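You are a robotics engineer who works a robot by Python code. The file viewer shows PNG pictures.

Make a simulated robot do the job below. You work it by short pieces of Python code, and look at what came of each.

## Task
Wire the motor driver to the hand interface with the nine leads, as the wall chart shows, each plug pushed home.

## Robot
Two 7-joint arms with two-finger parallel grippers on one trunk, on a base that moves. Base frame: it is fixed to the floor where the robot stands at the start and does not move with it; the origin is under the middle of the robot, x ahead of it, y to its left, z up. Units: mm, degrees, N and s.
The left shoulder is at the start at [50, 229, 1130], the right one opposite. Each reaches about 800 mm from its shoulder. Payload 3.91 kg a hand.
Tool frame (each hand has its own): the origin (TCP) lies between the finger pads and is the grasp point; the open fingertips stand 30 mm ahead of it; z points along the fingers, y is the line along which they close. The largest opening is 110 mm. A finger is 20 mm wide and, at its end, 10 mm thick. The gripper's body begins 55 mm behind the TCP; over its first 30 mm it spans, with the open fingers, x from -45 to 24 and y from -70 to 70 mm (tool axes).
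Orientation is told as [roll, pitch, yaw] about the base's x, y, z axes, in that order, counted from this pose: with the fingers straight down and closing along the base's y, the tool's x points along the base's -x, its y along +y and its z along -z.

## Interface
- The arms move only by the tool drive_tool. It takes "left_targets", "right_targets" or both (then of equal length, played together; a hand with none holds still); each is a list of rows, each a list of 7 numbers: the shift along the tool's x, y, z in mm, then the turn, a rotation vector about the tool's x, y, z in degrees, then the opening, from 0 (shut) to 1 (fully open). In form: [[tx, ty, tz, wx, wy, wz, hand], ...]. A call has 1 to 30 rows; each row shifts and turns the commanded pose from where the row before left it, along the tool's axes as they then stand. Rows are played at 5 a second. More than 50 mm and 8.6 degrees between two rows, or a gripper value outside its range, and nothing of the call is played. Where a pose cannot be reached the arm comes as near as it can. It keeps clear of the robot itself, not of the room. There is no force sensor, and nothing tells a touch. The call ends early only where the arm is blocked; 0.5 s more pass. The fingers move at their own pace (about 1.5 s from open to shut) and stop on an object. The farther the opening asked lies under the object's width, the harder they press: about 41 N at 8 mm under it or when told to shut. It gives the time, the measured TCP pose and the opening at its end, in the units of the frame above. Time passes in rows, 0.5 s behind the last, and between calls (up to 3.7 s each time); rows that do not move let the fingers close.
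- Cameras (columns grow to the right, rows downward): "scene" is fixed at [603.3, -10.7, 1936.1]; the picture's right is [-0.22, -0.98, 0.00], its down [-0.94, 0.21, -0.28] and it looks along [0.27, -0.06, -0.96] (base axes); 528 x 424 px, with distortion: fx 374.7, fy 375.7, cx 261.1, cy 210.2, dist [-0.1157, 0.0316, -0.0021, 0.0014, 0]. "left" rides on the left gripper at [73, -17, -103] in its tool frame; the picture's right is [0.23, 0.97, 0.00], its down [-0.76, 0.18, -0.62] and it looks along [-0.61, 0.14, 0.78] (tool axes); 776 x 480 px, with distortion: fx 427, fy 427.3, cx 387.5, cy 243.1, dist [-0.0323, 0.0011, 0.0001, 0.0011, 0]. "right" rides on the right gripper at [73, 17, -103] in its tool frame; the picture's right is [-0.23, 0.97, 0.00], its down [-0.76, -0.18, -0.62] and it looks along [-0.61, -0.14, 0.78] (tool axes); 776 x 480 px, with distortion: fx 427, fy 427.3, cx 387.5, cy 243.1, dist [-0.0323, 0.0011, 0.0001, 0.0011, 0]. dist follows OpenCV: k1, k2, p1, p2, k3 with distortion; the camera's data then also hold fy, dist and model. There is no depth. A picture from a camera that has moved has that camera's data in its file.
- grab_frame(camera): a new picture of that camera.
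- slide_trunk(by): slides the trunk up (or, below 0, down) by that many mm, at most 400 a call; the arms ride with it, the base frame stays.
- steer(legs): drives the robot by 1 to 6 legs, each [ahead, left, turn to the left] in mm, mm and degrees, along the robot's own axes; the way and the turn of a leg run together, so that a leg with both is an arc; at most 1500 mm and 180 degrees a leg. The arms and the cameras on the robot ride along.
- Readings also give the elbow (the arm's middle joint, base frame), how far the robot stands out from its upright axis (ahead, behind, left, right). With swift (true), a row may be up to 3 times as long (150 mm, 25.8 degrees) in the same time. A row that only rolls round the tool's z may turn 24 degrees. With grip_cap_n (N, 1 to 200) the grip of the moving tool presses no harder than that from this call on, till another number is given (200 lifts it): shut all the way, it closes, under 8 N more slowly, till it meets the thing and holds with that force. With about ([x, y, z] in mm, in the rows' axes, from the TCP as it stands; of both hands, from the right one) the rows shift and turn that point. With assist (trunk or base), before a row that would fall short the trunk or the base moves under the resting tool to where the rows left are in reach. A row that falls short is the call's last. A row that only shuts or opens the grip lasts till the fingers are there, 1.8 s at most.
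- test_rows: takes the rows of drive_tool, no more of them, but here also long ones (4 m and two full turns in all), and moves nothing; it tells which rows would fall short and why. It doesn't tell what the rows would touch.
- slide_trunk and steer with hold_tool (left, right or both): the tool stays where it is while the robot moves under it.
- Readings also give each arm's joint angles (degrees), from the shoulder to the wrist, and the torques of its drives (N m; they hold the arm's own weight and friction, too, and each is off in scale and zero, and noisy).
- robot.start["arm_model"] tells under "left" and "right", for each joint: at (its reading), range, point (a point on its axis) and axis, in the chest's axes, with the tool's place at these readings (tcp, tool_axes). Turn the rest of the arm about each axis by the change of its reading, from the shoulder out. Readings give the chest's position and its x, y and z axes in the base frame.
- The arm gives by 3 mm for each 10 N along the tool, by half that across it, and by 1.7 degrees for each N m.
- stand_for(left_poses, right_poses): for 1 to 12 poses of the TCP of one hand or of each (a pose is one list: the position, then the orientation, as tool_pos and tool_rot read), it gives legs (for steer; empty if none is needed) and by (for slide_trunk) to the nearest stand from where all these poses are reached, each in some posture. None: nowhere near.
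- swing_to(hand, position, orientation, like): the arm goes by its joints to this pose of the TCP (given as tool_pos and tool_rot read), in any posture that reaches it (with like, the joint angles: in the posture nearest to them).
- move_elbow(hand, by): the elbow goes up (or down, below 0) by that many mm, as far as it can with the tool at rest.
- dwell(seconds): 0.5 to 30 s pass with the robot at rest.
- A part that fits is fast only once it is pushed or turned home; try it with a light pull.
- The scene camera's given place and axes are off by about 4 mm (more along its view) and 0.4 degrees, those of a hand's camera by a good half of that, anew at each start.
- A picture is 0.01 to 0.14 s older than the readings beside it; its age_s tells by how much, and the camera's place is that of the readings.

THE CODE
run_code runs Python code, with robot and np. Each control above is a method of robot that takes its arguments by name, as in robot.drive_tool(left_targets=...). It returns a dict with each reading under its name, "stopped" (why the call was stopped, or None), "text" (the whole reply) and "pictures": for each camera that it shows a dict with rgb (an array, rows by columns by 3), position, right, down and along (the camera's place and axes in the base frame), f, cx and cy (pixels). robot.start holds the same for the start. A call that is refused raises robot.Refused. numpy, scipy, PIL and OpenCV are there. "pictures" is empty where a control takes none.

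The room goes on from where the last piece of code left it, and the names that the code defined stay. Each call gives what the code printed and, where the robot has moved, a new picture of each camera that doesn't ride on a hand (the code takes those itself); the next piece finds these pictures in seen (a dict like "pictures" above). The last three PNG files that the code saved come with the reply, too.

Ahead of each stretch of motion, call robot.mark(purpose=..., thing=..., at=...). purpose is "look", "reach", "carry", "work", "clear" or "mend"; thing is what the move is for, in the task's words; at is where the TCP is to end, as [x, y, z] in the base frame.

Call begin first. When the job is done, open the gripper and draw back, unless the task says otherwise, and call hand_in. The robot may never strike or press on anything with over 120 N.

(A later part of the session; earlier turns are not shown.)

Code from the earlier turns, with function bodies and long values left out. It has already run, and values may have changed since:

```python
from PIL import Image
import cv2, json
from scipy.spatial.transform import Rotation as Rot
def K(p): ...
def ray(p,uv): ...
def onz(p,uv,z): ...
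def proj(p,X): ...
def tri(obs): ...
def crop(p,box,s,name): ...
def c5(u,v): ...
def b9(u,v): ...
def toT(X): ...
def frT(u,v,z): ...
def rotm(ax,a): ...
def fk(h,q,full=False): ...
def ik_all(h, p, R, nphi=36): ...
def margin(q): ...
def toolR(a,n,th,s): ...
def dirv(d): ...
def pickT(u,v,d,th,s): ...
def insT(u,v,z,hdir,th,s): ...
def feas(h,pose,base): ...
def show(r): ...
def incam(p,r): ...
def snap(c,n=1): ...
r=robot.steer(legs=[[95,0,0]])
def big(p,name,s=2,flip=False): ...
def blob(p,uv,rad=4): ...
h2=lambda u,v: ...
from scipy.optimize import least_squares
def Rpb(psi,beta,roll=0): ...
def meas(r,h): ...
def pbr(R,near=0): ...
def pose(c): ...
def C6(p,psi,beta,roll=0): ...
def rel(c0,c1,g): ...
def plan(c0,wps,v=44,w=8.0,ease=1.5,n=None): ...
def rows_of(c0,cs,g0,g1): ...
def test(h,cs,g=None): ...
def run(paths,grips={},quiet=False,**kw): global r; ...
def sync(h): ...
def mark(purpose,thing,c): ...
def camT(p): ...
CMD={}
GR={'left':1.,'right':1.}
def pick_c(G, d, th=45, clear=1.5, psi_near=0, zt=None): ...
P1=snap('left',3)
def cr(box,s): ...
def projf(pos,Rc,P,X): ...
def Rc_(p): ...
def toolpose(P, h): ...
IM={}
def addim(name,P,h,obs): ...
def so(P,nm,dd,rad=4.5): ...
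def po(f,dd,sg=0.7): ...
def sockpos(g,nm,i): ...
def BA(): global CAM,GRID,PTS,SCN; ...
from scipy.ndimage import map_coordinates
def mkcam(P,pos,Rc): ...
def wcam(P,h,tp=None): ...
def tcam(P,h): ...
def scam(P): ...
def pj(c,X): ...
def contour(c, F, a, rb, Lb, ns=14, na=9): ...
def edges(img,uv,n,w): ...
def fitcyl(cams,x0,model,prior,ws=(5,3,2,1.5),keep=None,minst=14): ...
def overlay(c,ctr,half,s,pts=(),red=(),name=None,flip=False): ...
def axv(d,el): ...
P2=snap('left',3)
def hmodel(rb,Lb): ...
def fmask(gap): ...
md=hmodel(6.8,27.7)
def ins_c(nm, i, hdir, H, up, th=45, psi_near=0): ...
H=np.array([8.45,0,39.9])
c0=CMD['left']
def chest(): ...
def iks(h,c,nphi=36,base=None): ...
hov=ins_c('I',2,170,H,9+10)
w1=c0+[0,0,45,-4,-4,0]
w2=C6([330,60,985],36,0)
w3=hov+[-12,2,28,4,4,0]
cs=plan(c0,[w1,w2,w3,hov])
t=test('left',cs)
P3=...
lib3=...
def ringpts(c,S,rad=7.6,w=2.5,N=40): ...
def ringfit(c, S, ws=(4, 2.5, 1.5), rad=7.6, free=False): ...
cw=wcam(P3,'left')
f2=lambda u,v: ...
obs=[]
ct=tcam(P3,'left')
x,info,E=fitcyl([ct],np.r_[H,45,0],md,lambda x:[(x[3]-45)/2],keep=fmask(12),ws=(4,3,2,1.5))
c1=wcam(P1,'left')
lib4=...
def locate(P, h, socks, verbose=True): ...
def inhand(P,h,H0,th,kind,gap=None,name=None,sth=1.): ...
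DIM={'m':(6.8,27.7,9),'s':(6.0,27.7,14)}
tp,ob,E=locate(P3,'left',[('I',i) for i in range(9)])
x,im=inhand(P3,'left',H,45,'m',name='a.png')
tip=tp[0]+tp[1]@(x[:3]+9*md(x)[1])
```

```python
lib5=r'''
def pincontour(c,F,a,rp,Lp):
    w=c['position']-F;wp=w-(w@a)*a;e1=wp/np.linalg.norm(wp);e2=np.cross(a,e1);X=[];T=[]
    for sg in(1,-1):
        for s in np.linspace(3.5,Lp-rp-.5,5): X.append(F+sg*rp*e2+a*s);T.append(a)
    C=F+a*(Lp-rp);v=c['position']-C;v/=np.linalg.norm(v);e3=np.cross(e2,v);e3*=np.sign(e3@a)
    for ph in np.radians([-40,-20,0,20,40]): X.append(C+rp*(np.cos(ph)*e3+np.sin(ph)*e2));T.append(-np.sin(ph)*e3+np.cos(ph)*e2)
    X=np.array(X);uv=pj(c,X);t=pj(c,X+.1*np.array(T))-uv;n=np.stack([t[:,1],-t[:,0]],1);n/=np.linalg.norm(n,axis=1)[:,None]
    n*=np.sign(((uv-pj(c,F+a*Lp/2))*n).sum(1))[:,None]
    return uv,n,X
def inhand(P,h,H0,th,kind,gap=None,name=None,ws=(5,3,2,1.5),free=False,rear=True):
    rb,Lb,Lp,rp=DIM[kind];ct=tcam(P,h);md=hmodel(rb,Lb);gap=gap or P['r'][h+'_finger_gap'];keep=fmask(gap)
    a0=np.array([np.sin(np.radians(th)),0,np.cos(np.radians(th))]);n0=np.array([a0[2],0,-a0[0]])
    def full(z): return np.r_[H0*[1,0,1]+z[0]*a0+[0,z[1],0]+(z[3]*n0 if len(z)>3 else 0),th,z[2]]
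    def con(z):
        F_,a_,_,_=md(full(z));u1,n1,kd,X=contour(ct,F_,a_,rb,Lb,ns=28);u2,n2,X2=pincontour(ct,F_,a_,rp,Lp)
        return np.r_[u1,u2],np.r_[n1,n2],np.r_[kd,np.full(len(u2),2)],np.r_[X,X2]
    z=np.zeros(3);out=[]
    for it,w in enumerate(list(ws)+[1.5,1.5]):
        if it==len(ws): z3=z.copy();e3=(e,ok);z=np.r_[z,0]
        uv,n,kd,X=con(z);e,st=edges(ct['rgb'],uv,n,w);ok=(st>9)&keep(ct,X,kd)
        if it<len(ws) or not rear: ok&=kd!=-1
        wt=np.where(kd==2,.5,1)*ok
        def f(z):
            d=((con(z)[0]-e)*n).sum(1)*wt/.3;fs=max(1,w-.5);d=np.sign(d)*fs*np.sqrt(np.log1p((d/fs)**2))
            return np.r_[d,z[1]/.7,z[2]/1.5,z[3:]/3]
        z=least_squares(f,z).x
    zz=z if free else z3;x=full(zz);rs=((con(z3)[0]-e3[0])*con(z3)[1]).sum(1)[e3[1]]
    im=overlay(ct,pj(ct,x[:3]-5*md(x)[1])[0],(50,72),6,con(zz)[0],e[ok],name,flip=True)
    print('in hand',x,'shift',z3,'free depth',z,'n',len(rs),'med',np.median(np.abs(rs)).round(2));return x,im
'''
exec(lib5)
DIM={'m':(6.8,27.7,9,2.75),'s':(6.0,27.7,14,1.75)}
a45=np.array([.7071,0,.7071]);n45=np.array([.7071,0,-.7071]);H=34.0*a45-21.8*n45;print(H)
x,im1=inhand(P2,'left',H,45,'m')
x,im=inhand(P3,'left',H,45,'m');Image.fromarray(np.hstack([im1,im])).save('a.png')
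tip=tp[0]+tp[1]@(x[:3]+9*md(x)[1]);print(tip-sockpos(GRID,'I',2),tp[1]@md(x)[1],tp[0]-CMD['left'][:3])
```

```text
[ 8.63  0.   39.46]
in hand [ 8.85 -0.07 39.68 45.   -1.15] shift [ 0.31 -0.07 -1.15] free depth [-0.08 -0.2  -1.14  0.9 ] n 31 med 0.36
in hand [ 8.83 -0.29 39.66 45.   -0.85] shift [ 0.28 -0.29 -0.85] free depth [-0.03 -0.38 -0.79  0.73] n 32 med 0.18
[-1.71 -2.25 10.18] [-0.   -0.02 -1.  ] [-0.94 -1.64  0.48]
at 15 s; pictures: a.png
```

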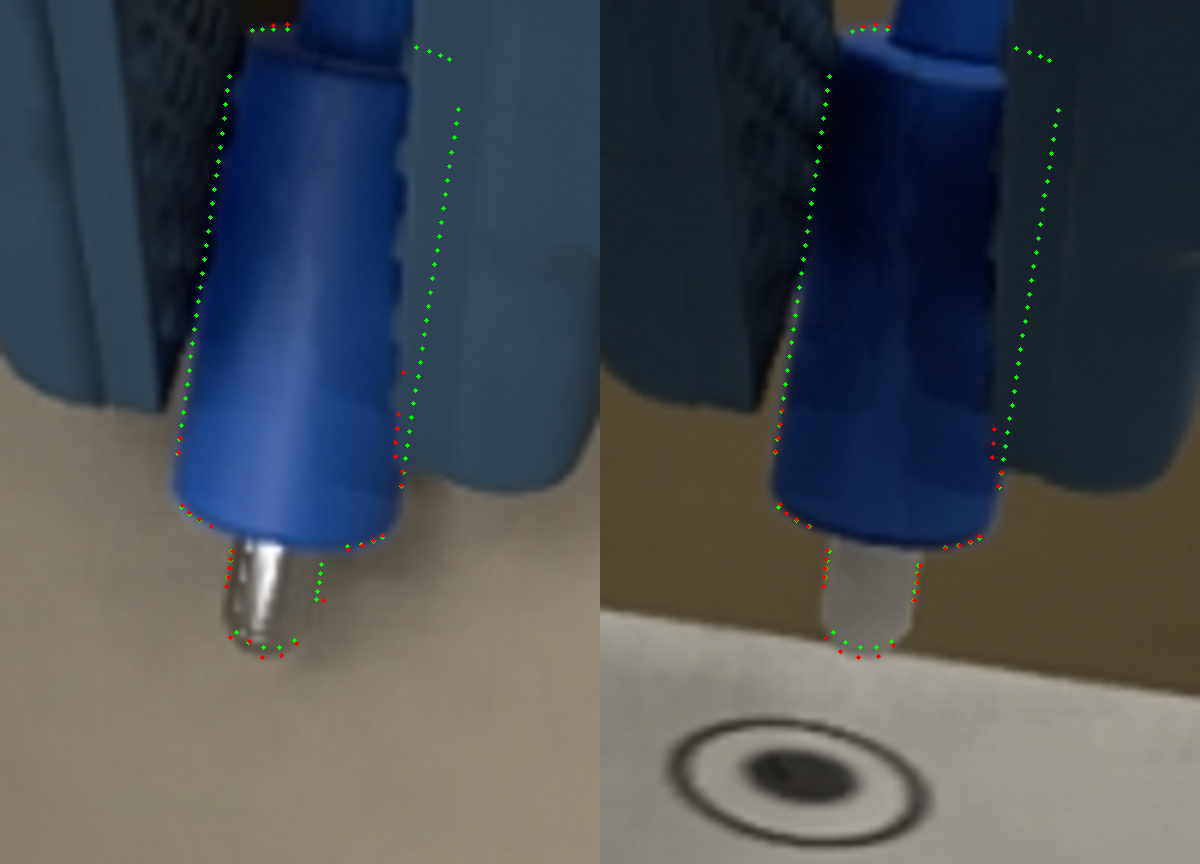

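```python
DIM['m']=(6.8,27.7,9.5,2.75)
def align(h,nm,i,H0,th,kind,name='a.png',socks=None,**kw):
    global PP,TP,HX
    PP=snap(h,3);tp,ob,E=locate(PP,h,socks or [(nm,j) for j in range(9) if (nm,j) not in DONE]);TP=tp
    x,im=inhand(PP,h,H0,th,kind,**kw);HX=x;a_=hmodel(0,0)(x)[1];S_=sockpos(GRID,nm,i)
    Fw=tp[0]+tp[1]@x[:3];aw=tp[1]@a_;off=Fw+DIM[kind][2]*aw-S_
    print('tip-socket',off,'face height',(Fw-S_)[2].round(2),'axis',aw,'tool-cmd',tp[0]-CMD[h][:3],(pbr(tp[1],CMD[h][3])-CMD[h][3:]))
    cw=wcam(PP,h,tp);im2=np.array(Image.fromarray(overlay(cw,(388,160),(240,144),3,[o[1] for o in ob]+list(pj(cw,[S_,S_+[0,0,off[2]]])),E,flip=True)))
    Image.fromarray(np.hstack([im,im2])).save(name);PP['ob']=ob
    return off
DONE=set()
c=CMD['left']+[1.7,2.25,-8.1,0,0,0]
mark('carry','blue lead to interface C',c)
run({'left':[c]})
off=align('left','I',2,H,45,'m')
```

```text
left t 15.3 at [439.5  88.  920.4 -10.1 -45.   -0.1] err [-0.2 -0.5  0.  -0.1  0.  -0.1] gap 12.1 q [92.5, 14.1, -112.0, 56.3, -110.5, 38.1, -129.1] chest z 1128.1
rings [(('I', 0), 0.31), (('I', 1), 0.16), (('I', 2), 0.2), (('I', 3), 0.15), (('I', 4), 0.15), (('I', 5), 0.15)] corr [-0.67 -0.72  1.02 -0.02  0.   -0.04] sd [0.12 0.06 0.06] res 0.15
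in hand [ 9.42 -0.31 40.25 45.   -0.56] shift [ 1.12 -0.31 -0.56] free depth [ 2.29  0.06 -1.04 -2.83] n 35 med 0.19
tip-socket [-0.16  1.1   0.99] face height 10.49 axis [-0.   -0.01 -1.  ] tool-cmd [-1.1  -0.57  0.72] [-0.13 -0.05 -0.13]
at 15 s; pictures: scene
```

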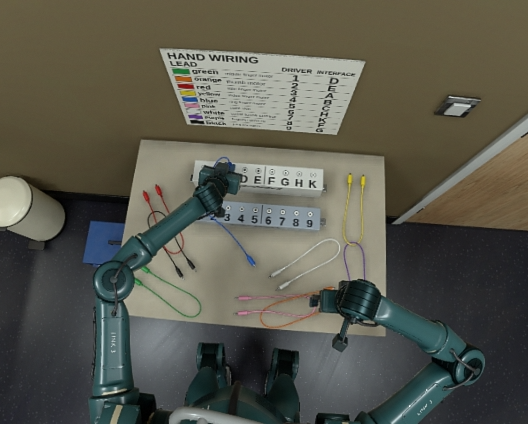

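View /workdir/runs/start0/a.png

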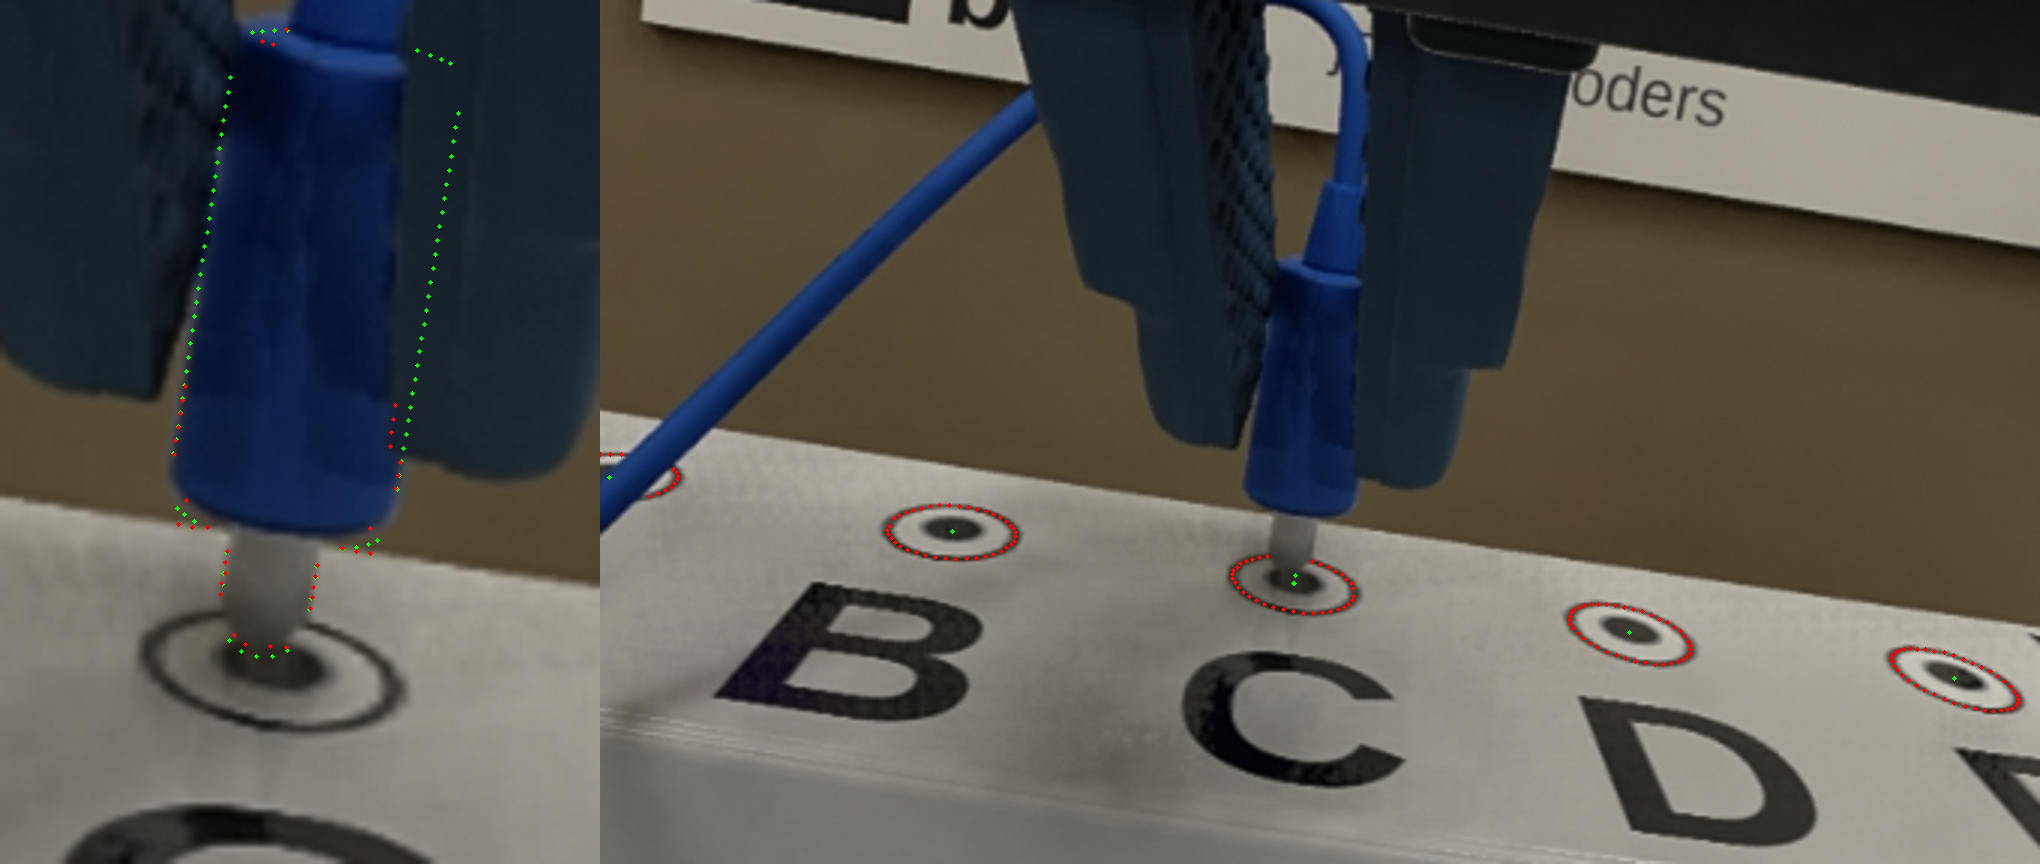

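```python
def align(h,nm,i,H0,th,kind,name='a.png',socks=None,**kw):
    global PP,TP,HX
    PP=snap(h,3);tp,ob,E=locate(PP,h,socks or [(nm,j) for j in range(9) if (nm,j) not in DONE]);TP=tp
    x,im=inhand(PP,h,H0,th,kind,**kw);HX=x;a_=hmodel(0,0)(x)[1];S_=sockpos(GRID,nm,i)
    Fw=tp[0]+tp[1]@x[:3];aw=tp[1]@a_;off=Fw+DIM[kind][2]*aw-S_
    print('tip-socket',off,'face height',(Fw-S_)[2].round(2),'axis',aw,'tool-cmd',tp[0]-CMD[h][:3],(pbr(tp[1],CMD[h][3])-CMD[h][3:]),'torq',r[h+'_joint torques'])
    cw=wcam(PP,h,tp);im2=overlay(cw,(388,160),(160,144),3,[o[1] for o in ob]+list(pj(cw,[S_,S_+[0,0,off[2]]])),E,flip=True)
    Image.fromarray(np.hstack([im,im2])).save(name);PP['ob']=ob
    return off
addim('P4',PP,'left',PP['ob'])
H=np.array([8.83,-0.29,39.66])
print(r['left_joint torques'])
c=CMD['left']+[0.15,-1.1,-0.5,0,0,0];c2=c+[0,0,-3,0,0,0];c3=c+[0,0,-6,0,0,0]
mark('work','blue plug into interface C',c3)
run({'left':[c,c2,c3]})
off=align('left','I',2,H,45,'m',ws=(2,1.5,1.5))
```

```text
[18.22, 0.62, 4.96, 1.96, -0.52, -0.25, -0.25]
left t 16.3 at [439.7  86.9 916.2 -10.1 -45.1  -0.1] err [-0.2 -0.5  2.3 -0.1 -0.1 -0.1] gap 12.1 q [91.9, 13.8, -112.1, 55.7, -110.9, 37.4, -128.9] chest z 1128.2
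rings [(('I', 0), 0.36), (('I', 1), 0.15), (('I', 2), 0.2), (('I', 3), 0.15), (('I', 4), 0.15), (('I', 5), 0.15)] corr [ 0.21 -0.08  1.   -0.05 -0.01 -0.03] sd [0.11 0.06 0.06] res 0.14
in hand [ 8.84 -0.32 39.67 45.   -0.85] shift [ 0.01 -0.32 -0.85] free depth [ 0.37 -0.19 -0.9  -0.88] n 34 med 0.32
tip-socket [ 0.9  -0.16 -2.47] face height 7.03 axis [ 0.   -0.02 -1.  ] tool-cmd [-0.28 -0.57  2.88] [-0.09 -0.21 -0.26] torq [15.83, 0.94, 3.57, 1.84, -0.38, 0.19, -0.25]
at 16 s; pictures: scene, a.png
```

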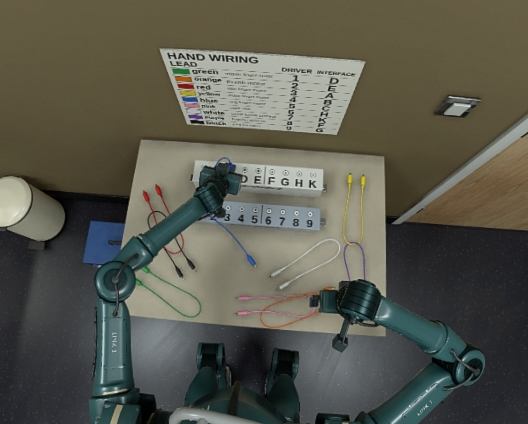

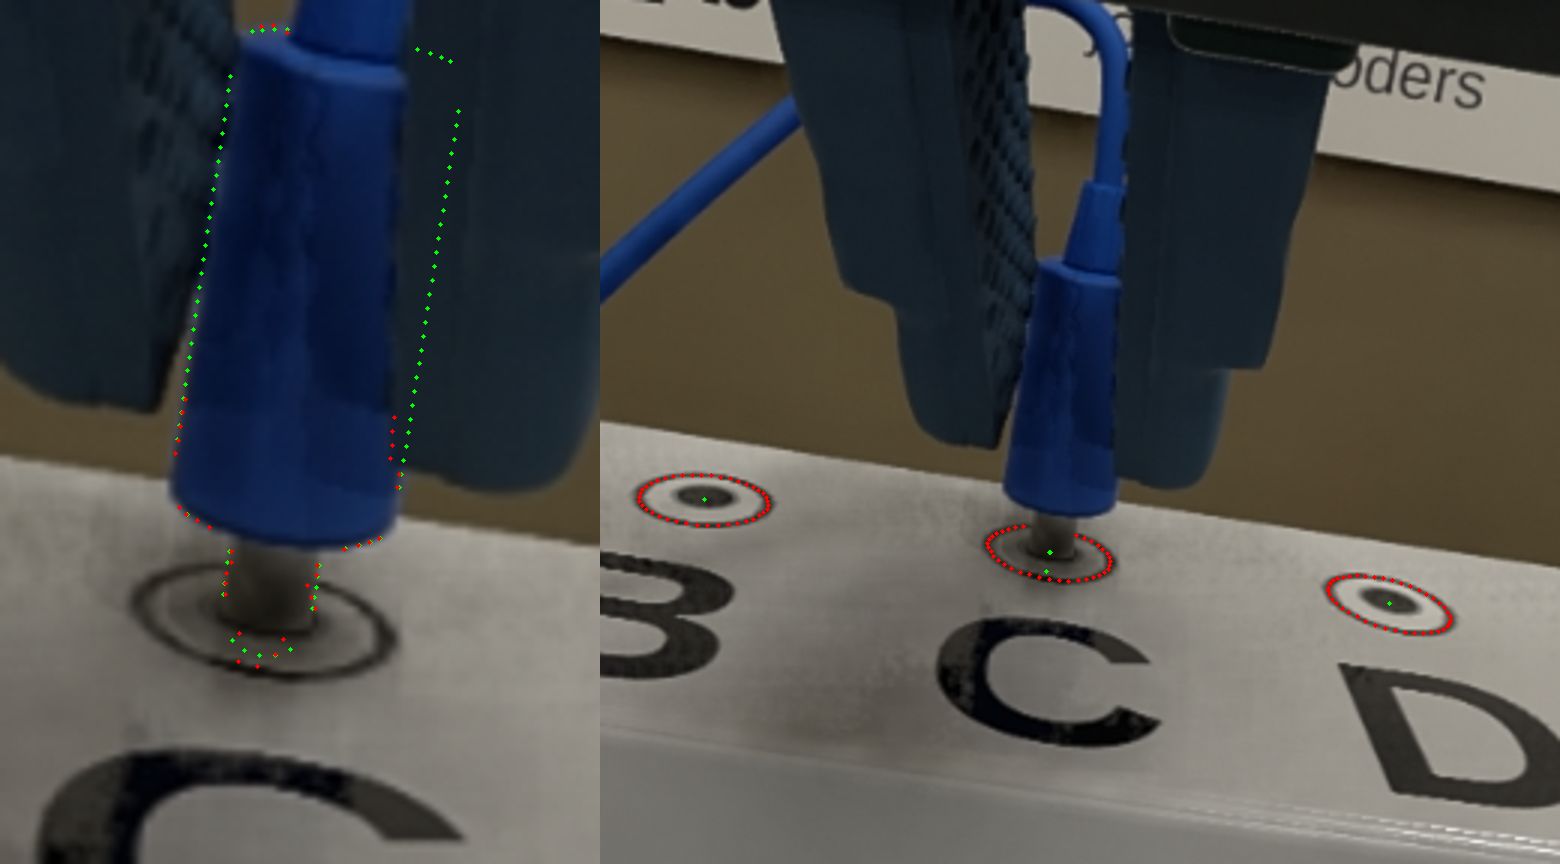

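```python
c=CMD['left']+[1.2,0,-1.5,0,0,0];c2=c+[0,0,-2.5,0,0,0];c3=c+[0,0,-5,0,0,0]
mark('work','blue plug into interface C',c3)
run({'left':[c,c2,c3]})
off=align('left','I',2,H,45,'m',ws=(2,1.5,1.5))
```

```text
left t 17.2 at [440.5  87.  913.4 -10.1 -45.5  -0.1] err [-0.5 -0.3  6.  -0.1 -0.5 -0.1] gap 12.1 q [91.4, 13.5, -112.2, 55.1, -111.3, 37.2, -128.7] chest z 1128.5
rings [(('I', 0), 0.29), (('I', 1), 0.16), (('I', 2), 0.23), (('I', 3), 0.15), (('I', 4), 0.15), (('I', 5), 0.15)] corr [-0.42 -0.37  0.59  0.02  0.   -0.06] sd [0.11 0.06 0.06] res 0.09
in hand [ 8.81 -0.32 39.64 45.   -0.8 ] shift [-0.03 -0.32 -0.8 ] free depth [-0.38 -0.42 -0.76  0.81] n 34 med 0.44
tip-socket [ 0.96 -0.2  -4.99] face height 4.5 axis [ 0.   -0.02 -1.  ] tool-cmd [-1.6  -0.69  6.74] [-0.13 -0.41 -0.11] torq [12.1, 0.54, 2.29, 2.56, -0.16, 0.17, -0.24]
at 17 s; pictures: scene, a.png
```

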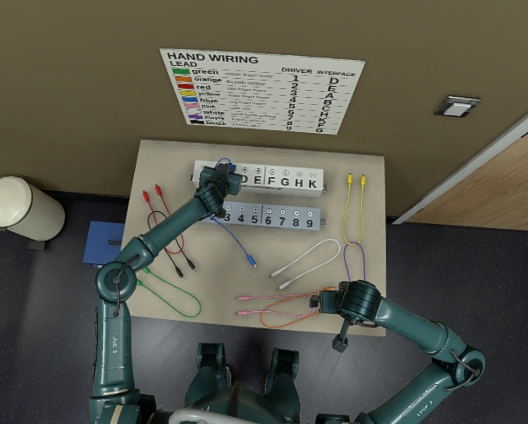

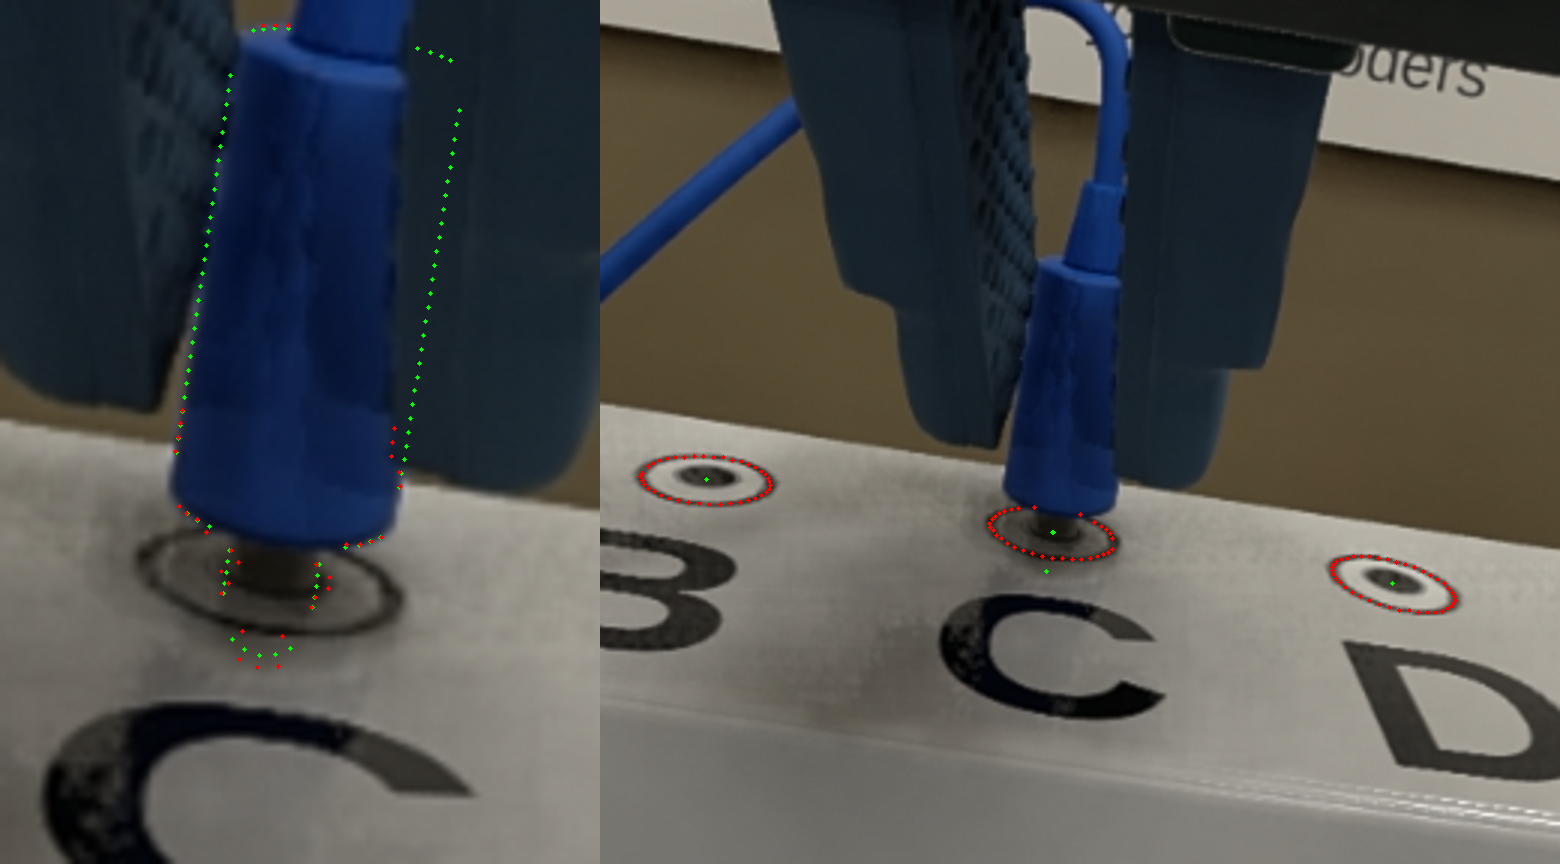

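```python
H=H+0.9*n45
c=CMD['left']+[0.3,0,-3,0,0,0];c2=c+[0.3,0,-3,0,0,0];c3=c2+[0.2,0,-2.5,0,0,0]
mark('work','blue plug into interface C',c3)
run({'left':[c,c2,c3]})
off=align('left','I',2,H,45,'m',ws=(2,1.5,1.5))
```

```text
left t 18.0 at [440.3  86.2 908.  -10.3 -45.7   0. ] err [-1.6 -1.1  9.1 -0.3 -0.7  0. ] gap 12.1 q [90.8, 13.3, -112.4, 54.7, -111.9, 36.5, -128.4] chest z 1128.2
rings [(('I', 0), 0.21), (('I', 1), 0.15), (('I', 3), 0.15), (('I', 4), 0.15), (('I', 5), 0.15)] corr [-0.92  0.    1.08 -0.03  0.   -0.04] sd [0.09 0.06 0.05] res 0.07
in hand [ 9.43  0.52 38.99 45.   -3.24] shift [-0.05  0.52 -3.24] free depth [-1.27  0.53 -1.59  2.97] n 25 med 0.62
tip-socket [ 0.18  0.34 -9.67] face height -0.18 axis [ 0.   -0.06 -1.  ] tool-cmd [-2.58 -0.69 10.43] [-0.24 -0.7  -0.06] torq [8.96, 1.39, 0.78, 1.91, -0.02, 0.62, -0.21]
at 18 s; pictures: scene, a.png
```

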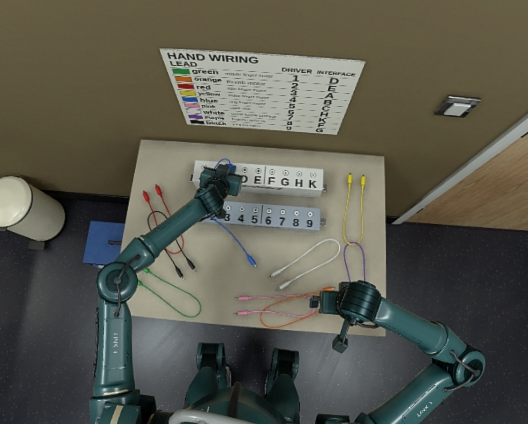

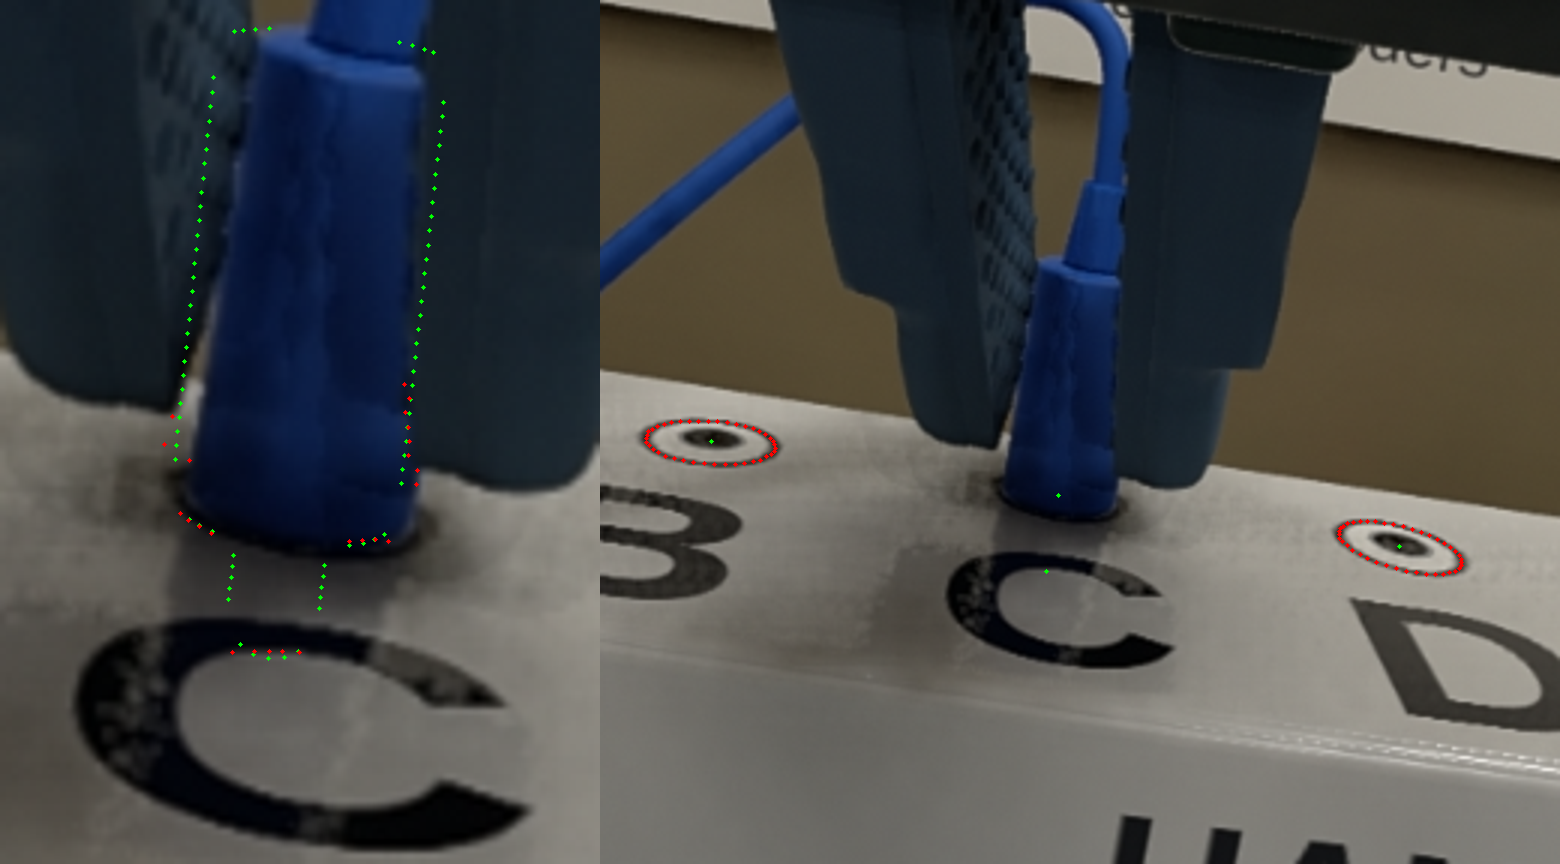

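```python
def seat(h,nm,i,H0,kind,name='a.png'):
    global PP,TP
    PP=snap(h,2);tp,ob,E=locate(PP,h,[(nm,j) for j in range(9) if (nm,j) not in DONE and j!=i]);TP=tp;S_=sockpos(GRID,nm,i)
    print('face-socket (if no slip)',tp[0]+tp[1]@H0-S_,'tool-cmd',tp[0]-CMD[h][:3],'torq',r[h+'_joint torques'])
    ct=tcam(PP,h);md=hmodel(*DIM[kind][:2]);u=contour(ct,*md(HX))[0]
    im=overlay(ct,pj(ct,H0)[0]+[0,15],(110,75),5,u[::2],(),name,flip=True);return im
HX=np.r_[H,45,-.8]
neutral=CMD['left']+[-1.5,-0.1,9.7,0,0,0]
c=CMD['left']+[0.2,0,-2,0,0,0]
mark('work','light pull on the blue plug in C',neutral)
run({'left':[c,c,neutral+[0,0,-3,0,0,0],neutral+[-.3,0,3,0,0,0]]})
im=seat('left','I',2,H,'m')
```

```text
left t 19.0 at [440.6  86.1 908.3 -10.3 -45.   -0. ] err [ 0.5 -1.1 -3.3 -0.3  0.  -0. ] gap 12.1 q [91.3, 13.5, -112.2, 55.3, -111.4, 37.2, -128.7] chest z 1128.3
rings [(('I', 0), 0.15), (('I', 1), 0.15), (('I', 3), 0.15), (('I', 4), 0.15), (('I', 5), 0.15)] corr [-0.7   0.37  0.81  0.01  0.   -0.03] sd [0.08 0.06 0.05] res 0.08
face-socket (if no slip) [ 0.05  0.07 -0.21] tool-cmd [-0.37 -0.68 -2.01] torq [19.73, 0.28, 5.4, 1.59, -0.38, -0.01, -0.24]
at 19 s; pictures: scene, a.png
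```

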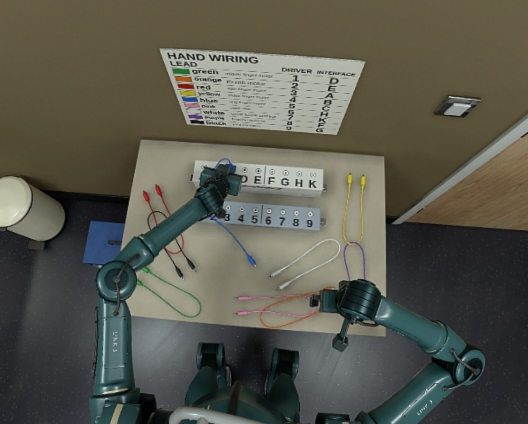

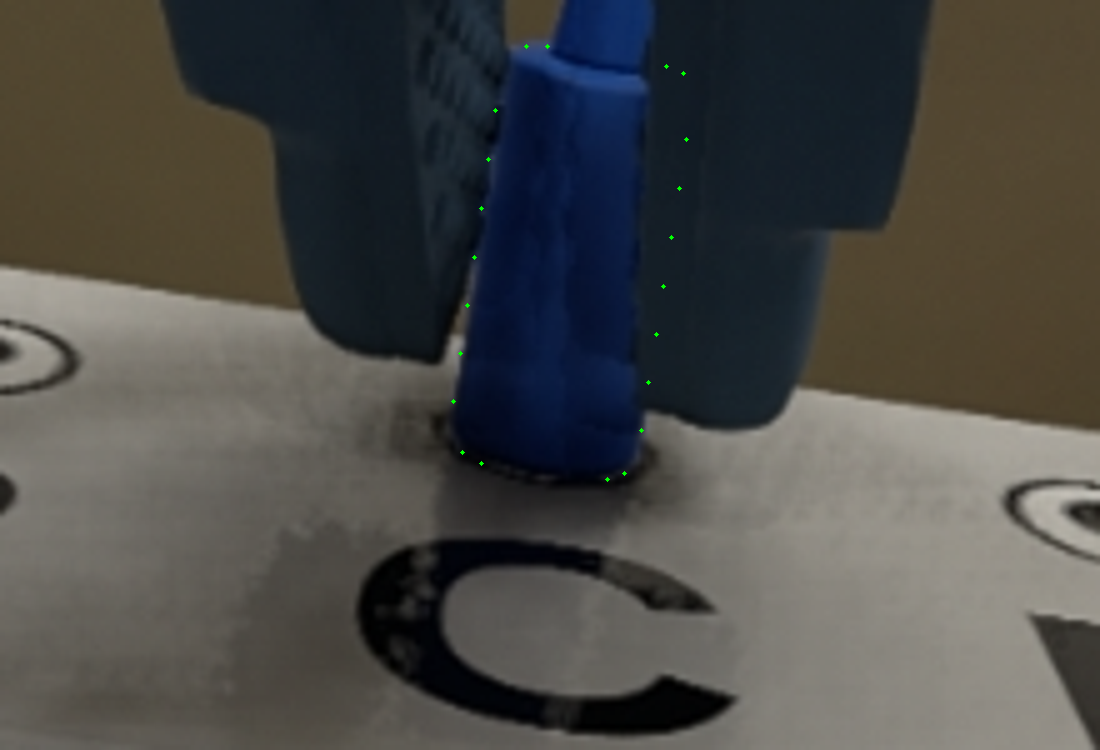

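```python
DONE.add(('I',2))
lib6=r'''
def topview(P=None,name='b.png',cam=None,z=806,box=(-30,600,-430,430),s=1.7,grid=50):
    # the picture laid on the plane z, with table coordinates
    c=cam or scam(P);us=np.arange(box[1],box[0],-1/s);vs=np.arange(box[3],box[2],-1/s);VV,UU=np.meshgrid(vs,us)
    X=np.stack([UU.ravel(),VV.ravel(),np.full(UU.size,z)],1);uv=pj(c,X).reshape(UU.shape+(2,)).astype(np.float32)
    im=cv2.remap(c['rgb'],uv[...,0],uv[...,1],cv2.INTER_CUBIC)
    for u in range(int(np.ceil(box[0]/grid))*grid,box[1],grid):
        y=int((box[1]-u)*s);cv2.putText(im,str(u),(2,y+4),0,.45,(0,255,255),1)
        for v in range(int(np.ceil(box[2]/grid))*grid,box[3],grid): cv2.circle(im,(int((box[3]-v)*s),y),1,(0,255,255),-1)
    for v in range(int(np.ceil(box[2]/grid))*grid,box[3],grid): cv2.putText(im,str(v),(int((box[3]-v)*s)-12,12),0,.45,(0,255,255),1)
    if name: Image.fromarray(im).save(name)
    global tv;tv=lambda x,y:np.array([box[1]-y/s,box[3]-x/s,z])
    return im
def tvplug(cx,cy,tx,ty):
    C=tv(cx,cy);T=tv(tx,ty);d=np.degrees(np.arctan2(T[1]-C[1],T[0]-C[0]));F=C+14*dirv(d);print('F',F,'d',d);return F,d
'''
exec(lib6)
S=snap('scene',3);_=topview(S)
```

```text
at 19 s; pictures: b.png
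```

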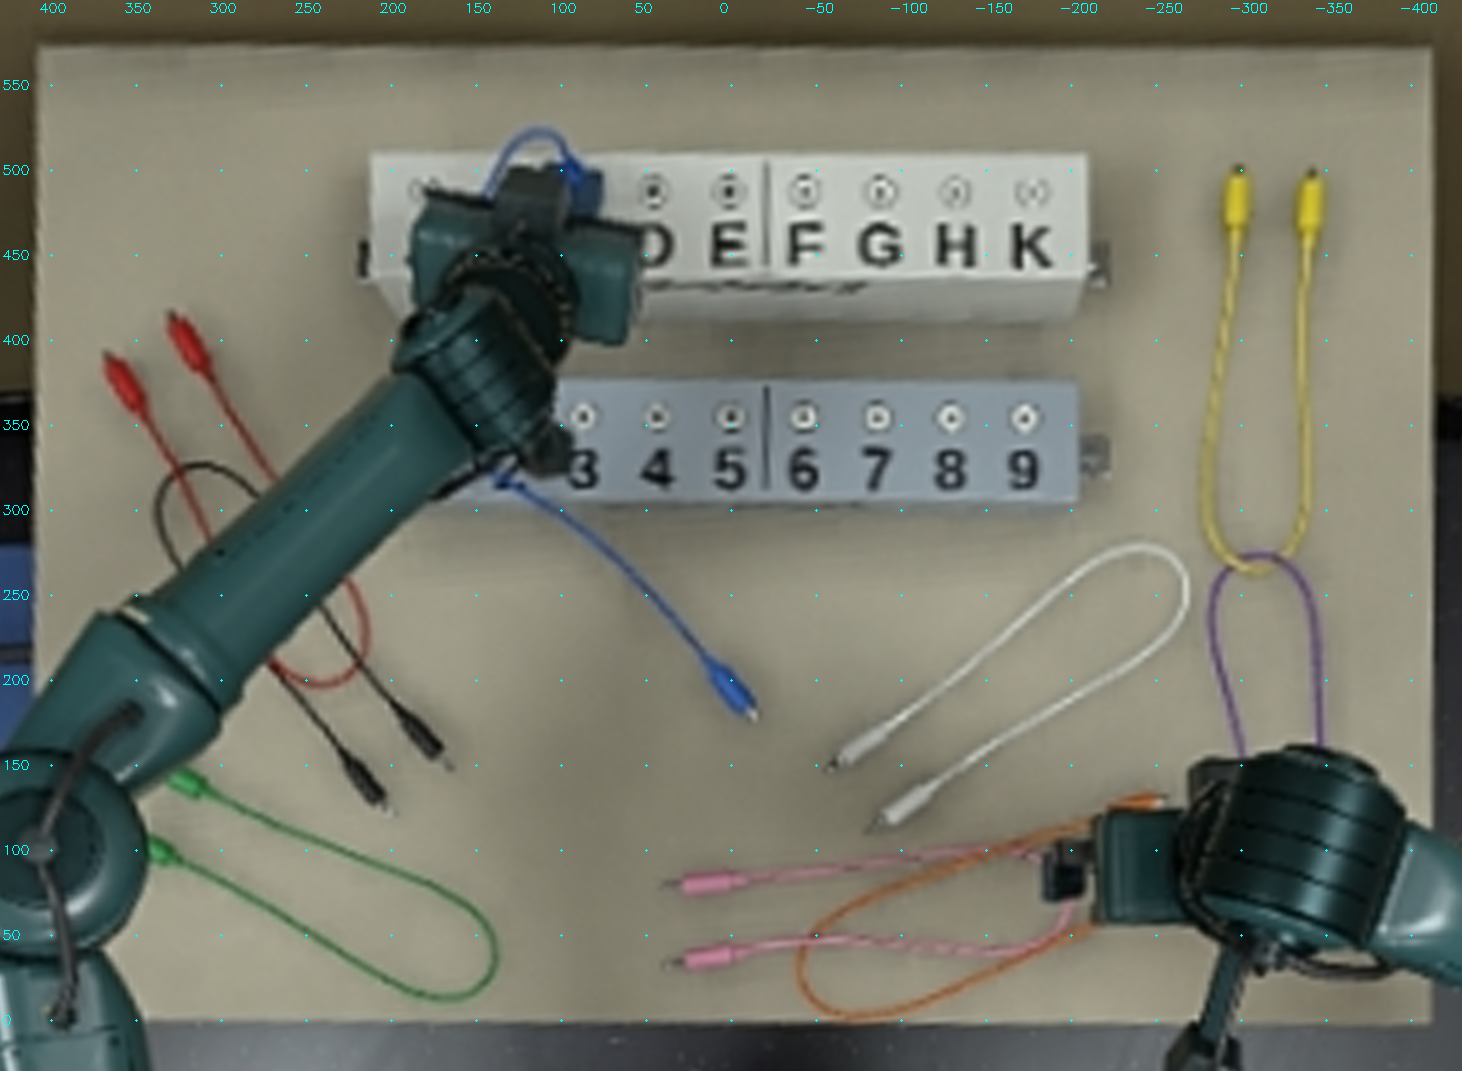

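```python
ZT=799.7
F,d=tvplug(735,692,756,717)
pk=pick_c(F-19.5*dirv(d),d,clear=1.4);pre=pk+[0,0,45,0,0,0];print(pre)
def back(c,dist,up=0): return c+np.r_[-pose(c)[1][:,2]*dist+[0,0,up],0,0,0]
n0=CMD['left']+[0,0,-2.5,0,0,0]
cs=plan(n0,[back(n0,45,5),C6([330,75,975],8,-12),pre+[12,10,35,-6,-12,0],pre])
t=test('left',[n0]+list(cs))
if 'every row' in t['text']:
    mark('clear','blue plug in C',back(n0,45,5))
    run({'left':[n0,n0]},{'left':[0,0.27]},quiet=True)
    mark('reach','blue lead, second plug',pk)
    run({'left':cs})
    P5=snap('left',3);big(P5,'a.png');S=snap('scene',3);_=topview(S)
```

```text
F [182.22 -11.36 806.  ] d -139.96974072811037
[207.98  10.28 874.38  40.03  45.     0.  ]
test left 17 every row is in reach
left t 23.3 at [208.5  10.9 873.   40.2  45.1   0. ] err [ 0.5  0.6 -1.4  0.2  0.1  0. ] gap 30.1 q [79.2, 11.1, -94.4, 48.8, -49.8, 89.3, -106.0] chest z 1129.6
at 23 s; pictures: scene, a.png, b.png
```

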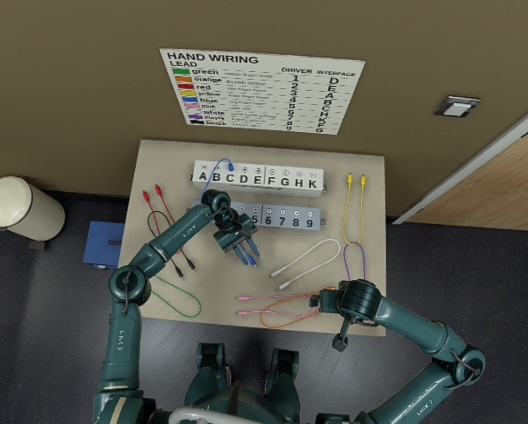

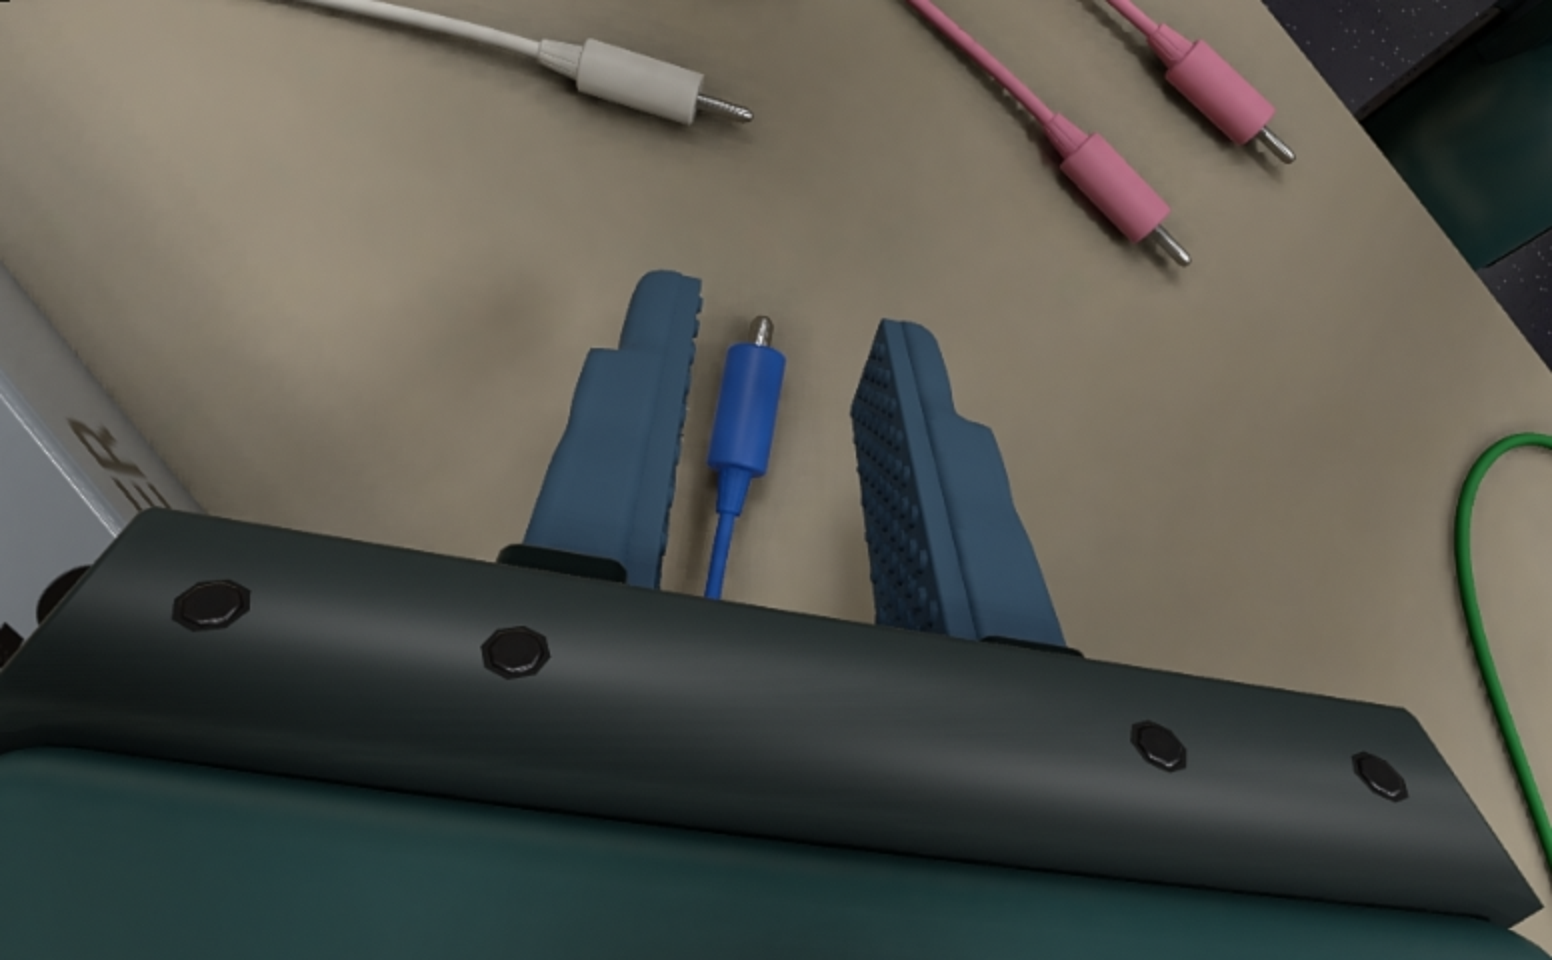

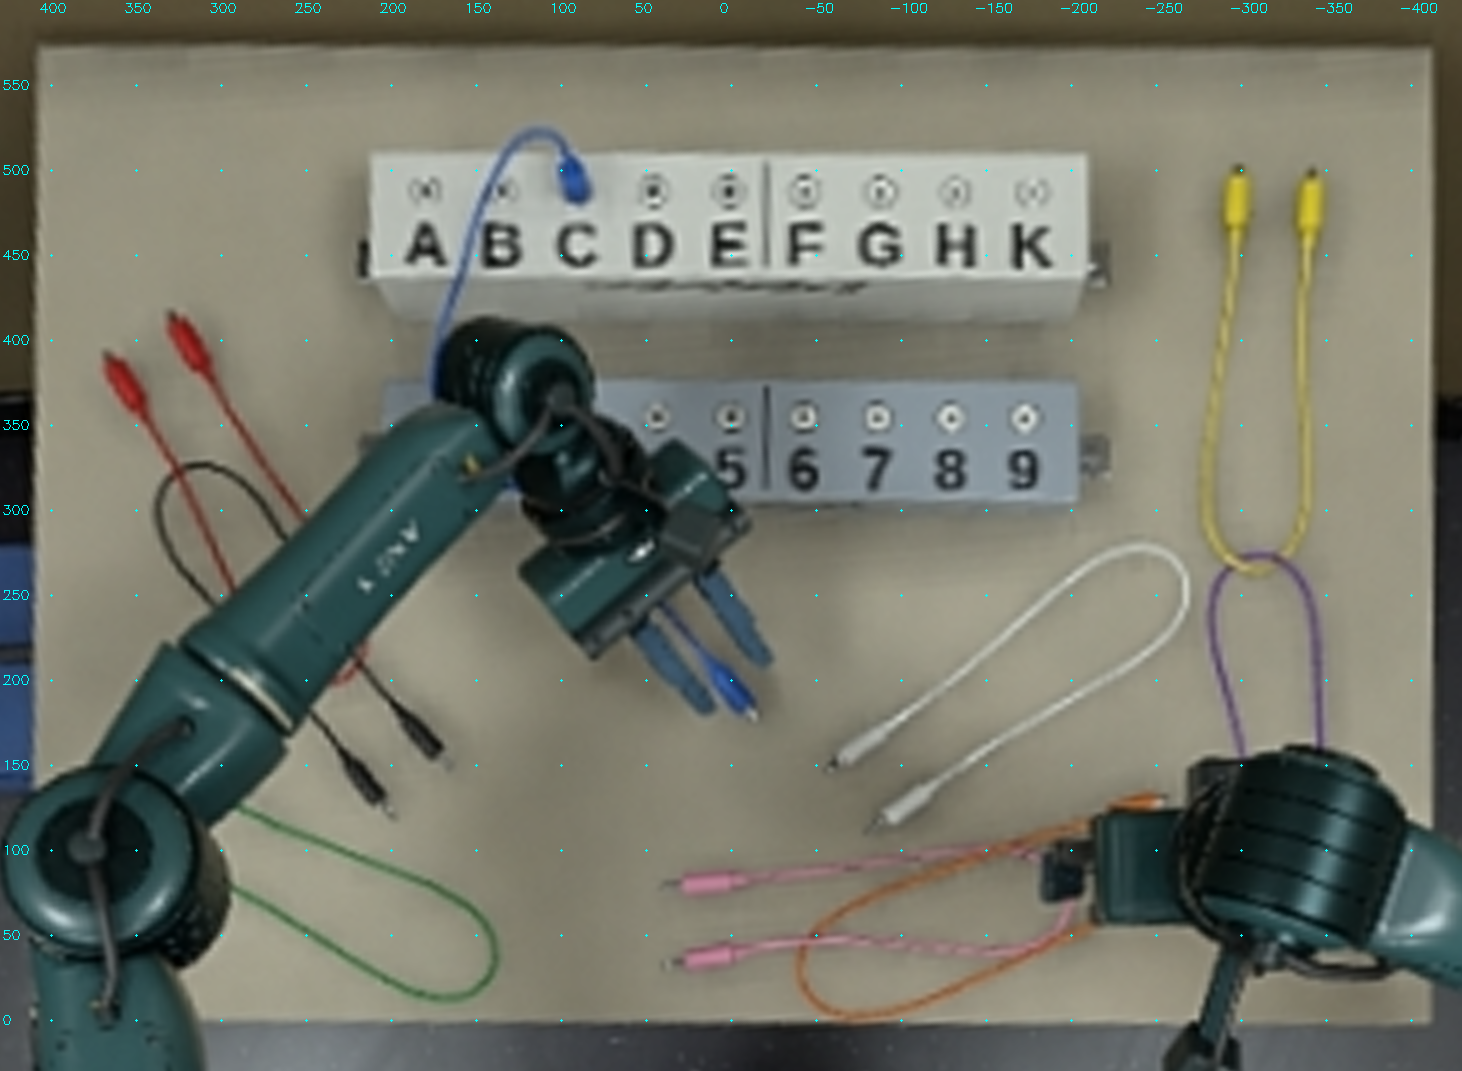

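```python
for P in(P2,P3): x,im=inhand(P,'left',H,45,'m',ws=(2,1.5))
lib7=r'''
def ontable(P,h,F,d,kind,name='a.png',ws=(9,6,3,2,1.5),freez=False):
    rb,Lb=DIM[kind][:2];c=wcam(P,h);z=ZT+rb;tp=toolpose(P,h);gap=P['r'][h+'_finger_gap'];km=fmask(gap);ct=tcam(P,h)
    keep=lambda c_,X,kd:km(ct,(X-tp[0])@tp[1],kd)
    md=lambda x:(np.r_[x[:2],z],dirv(x[2]),rb,Lb)
    x,info,E=fitcyl([c],np.r_[F[:2],d],md,lambda x:0,ws=ws,keep=keep)
    md2=lambda x:(np.r_[x[:2],x[3]],dirv(x[2]),rb,Lb)
    x2,info2,_=fitcyl([c],np.r_[x,z],md2,lambda x:0,ws=(1.5,1.5),keep=keep)
    print('on table',x,info,'free z',x2,info2)
    overlay(c,pj(c,md(x)[0]-14*md(x)[1])[0],(110,80),5,contour(c,*md(x))[0],E[0][0][E[0][2]],name)
    return md(x)[0],x[2],info
def grab(h,F,d,thing,kind,th=45,clear=1.4,g=0.25,back_=19.5):
    global PG
    pk=pick_c(F-back_*dirv(d),d,th=th,clear=clear,psi_near=CMD[h][3])
    mark('reach',thing,pk);c0=CMD[h];mid=pk+[0,0,min(14,(c0[2]-pk[2])*.5),0,0,0]
    cs=plan(c0,[mid,pk],v=25)
    run({h:list(cs)+[pk]},{h:[min(g,GR[h])]*len(cs)+[0]})
    PG=snap(h,3);p,R=toolpose(PG,h);H0=R.T@(F-p);H0[1]=0
    an=np.array([np.sin(np.radians(th)),0,np.cos(np.radians(th))]);nn=np.array([an[2],0,-an[0]]);print('H0',H0,'a,n',H0@an,H0@nn)
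    x,im=inhand(PG,h,H0,th,kind,name='b.png');return x[:3]
'''
exec(lib7)
ZT=800.0
F,d,info=ontable(P5,'left',F,d,'m')
if info['med']<.4 and info['n']>30: H2=grab('left',F,d,'blue lead, second plug','m')
```

```text
in hand [ 9.22 -0.17 38.78 45.   -0.92] shift [-0.34 -0.17 -0.92] free depth [-0.3  -0.16 -0.85 -0.15] n 29 med 0.22
in hand [ 9.2  -0.41 38.76 45.   -0.75] shift [-0.37 -0.41 -0.75] free depth [-0.39 -0.4  -0.76  0.01] n 32 med 0.19
on table [ 183.83   -9.41 -140.48] {'n': 44, 'med': 0.06, 'out': 0} free z [ 183.94   -9.38 -140.47  807.29] {'n': 44, 'med': 0.08, 'out': 0}
left t 25.1 at [209.9  11.2 829.2  39.5  45.1   0. ] err [ 0.1 -0.8 -0.5 -0.   0.1  0. ] gap 12.1 q [74.9, 7.6, -95.1, 41.1, -51.6, 89.2, -111.9] chest z 1129.6
H0 [ 7.64  0.   39.56] a,n 33.372706355730934 -22.5680879897281
in hand [ 7.79  0.23 39.7  45.   -0.58] shift [ 0.21  0.23 -0.58] free depth [ 0.41  0.34 -0.66 -0.48] n 27 med 0.32
at 25 s; pictures: scene, a.png, b.png
```

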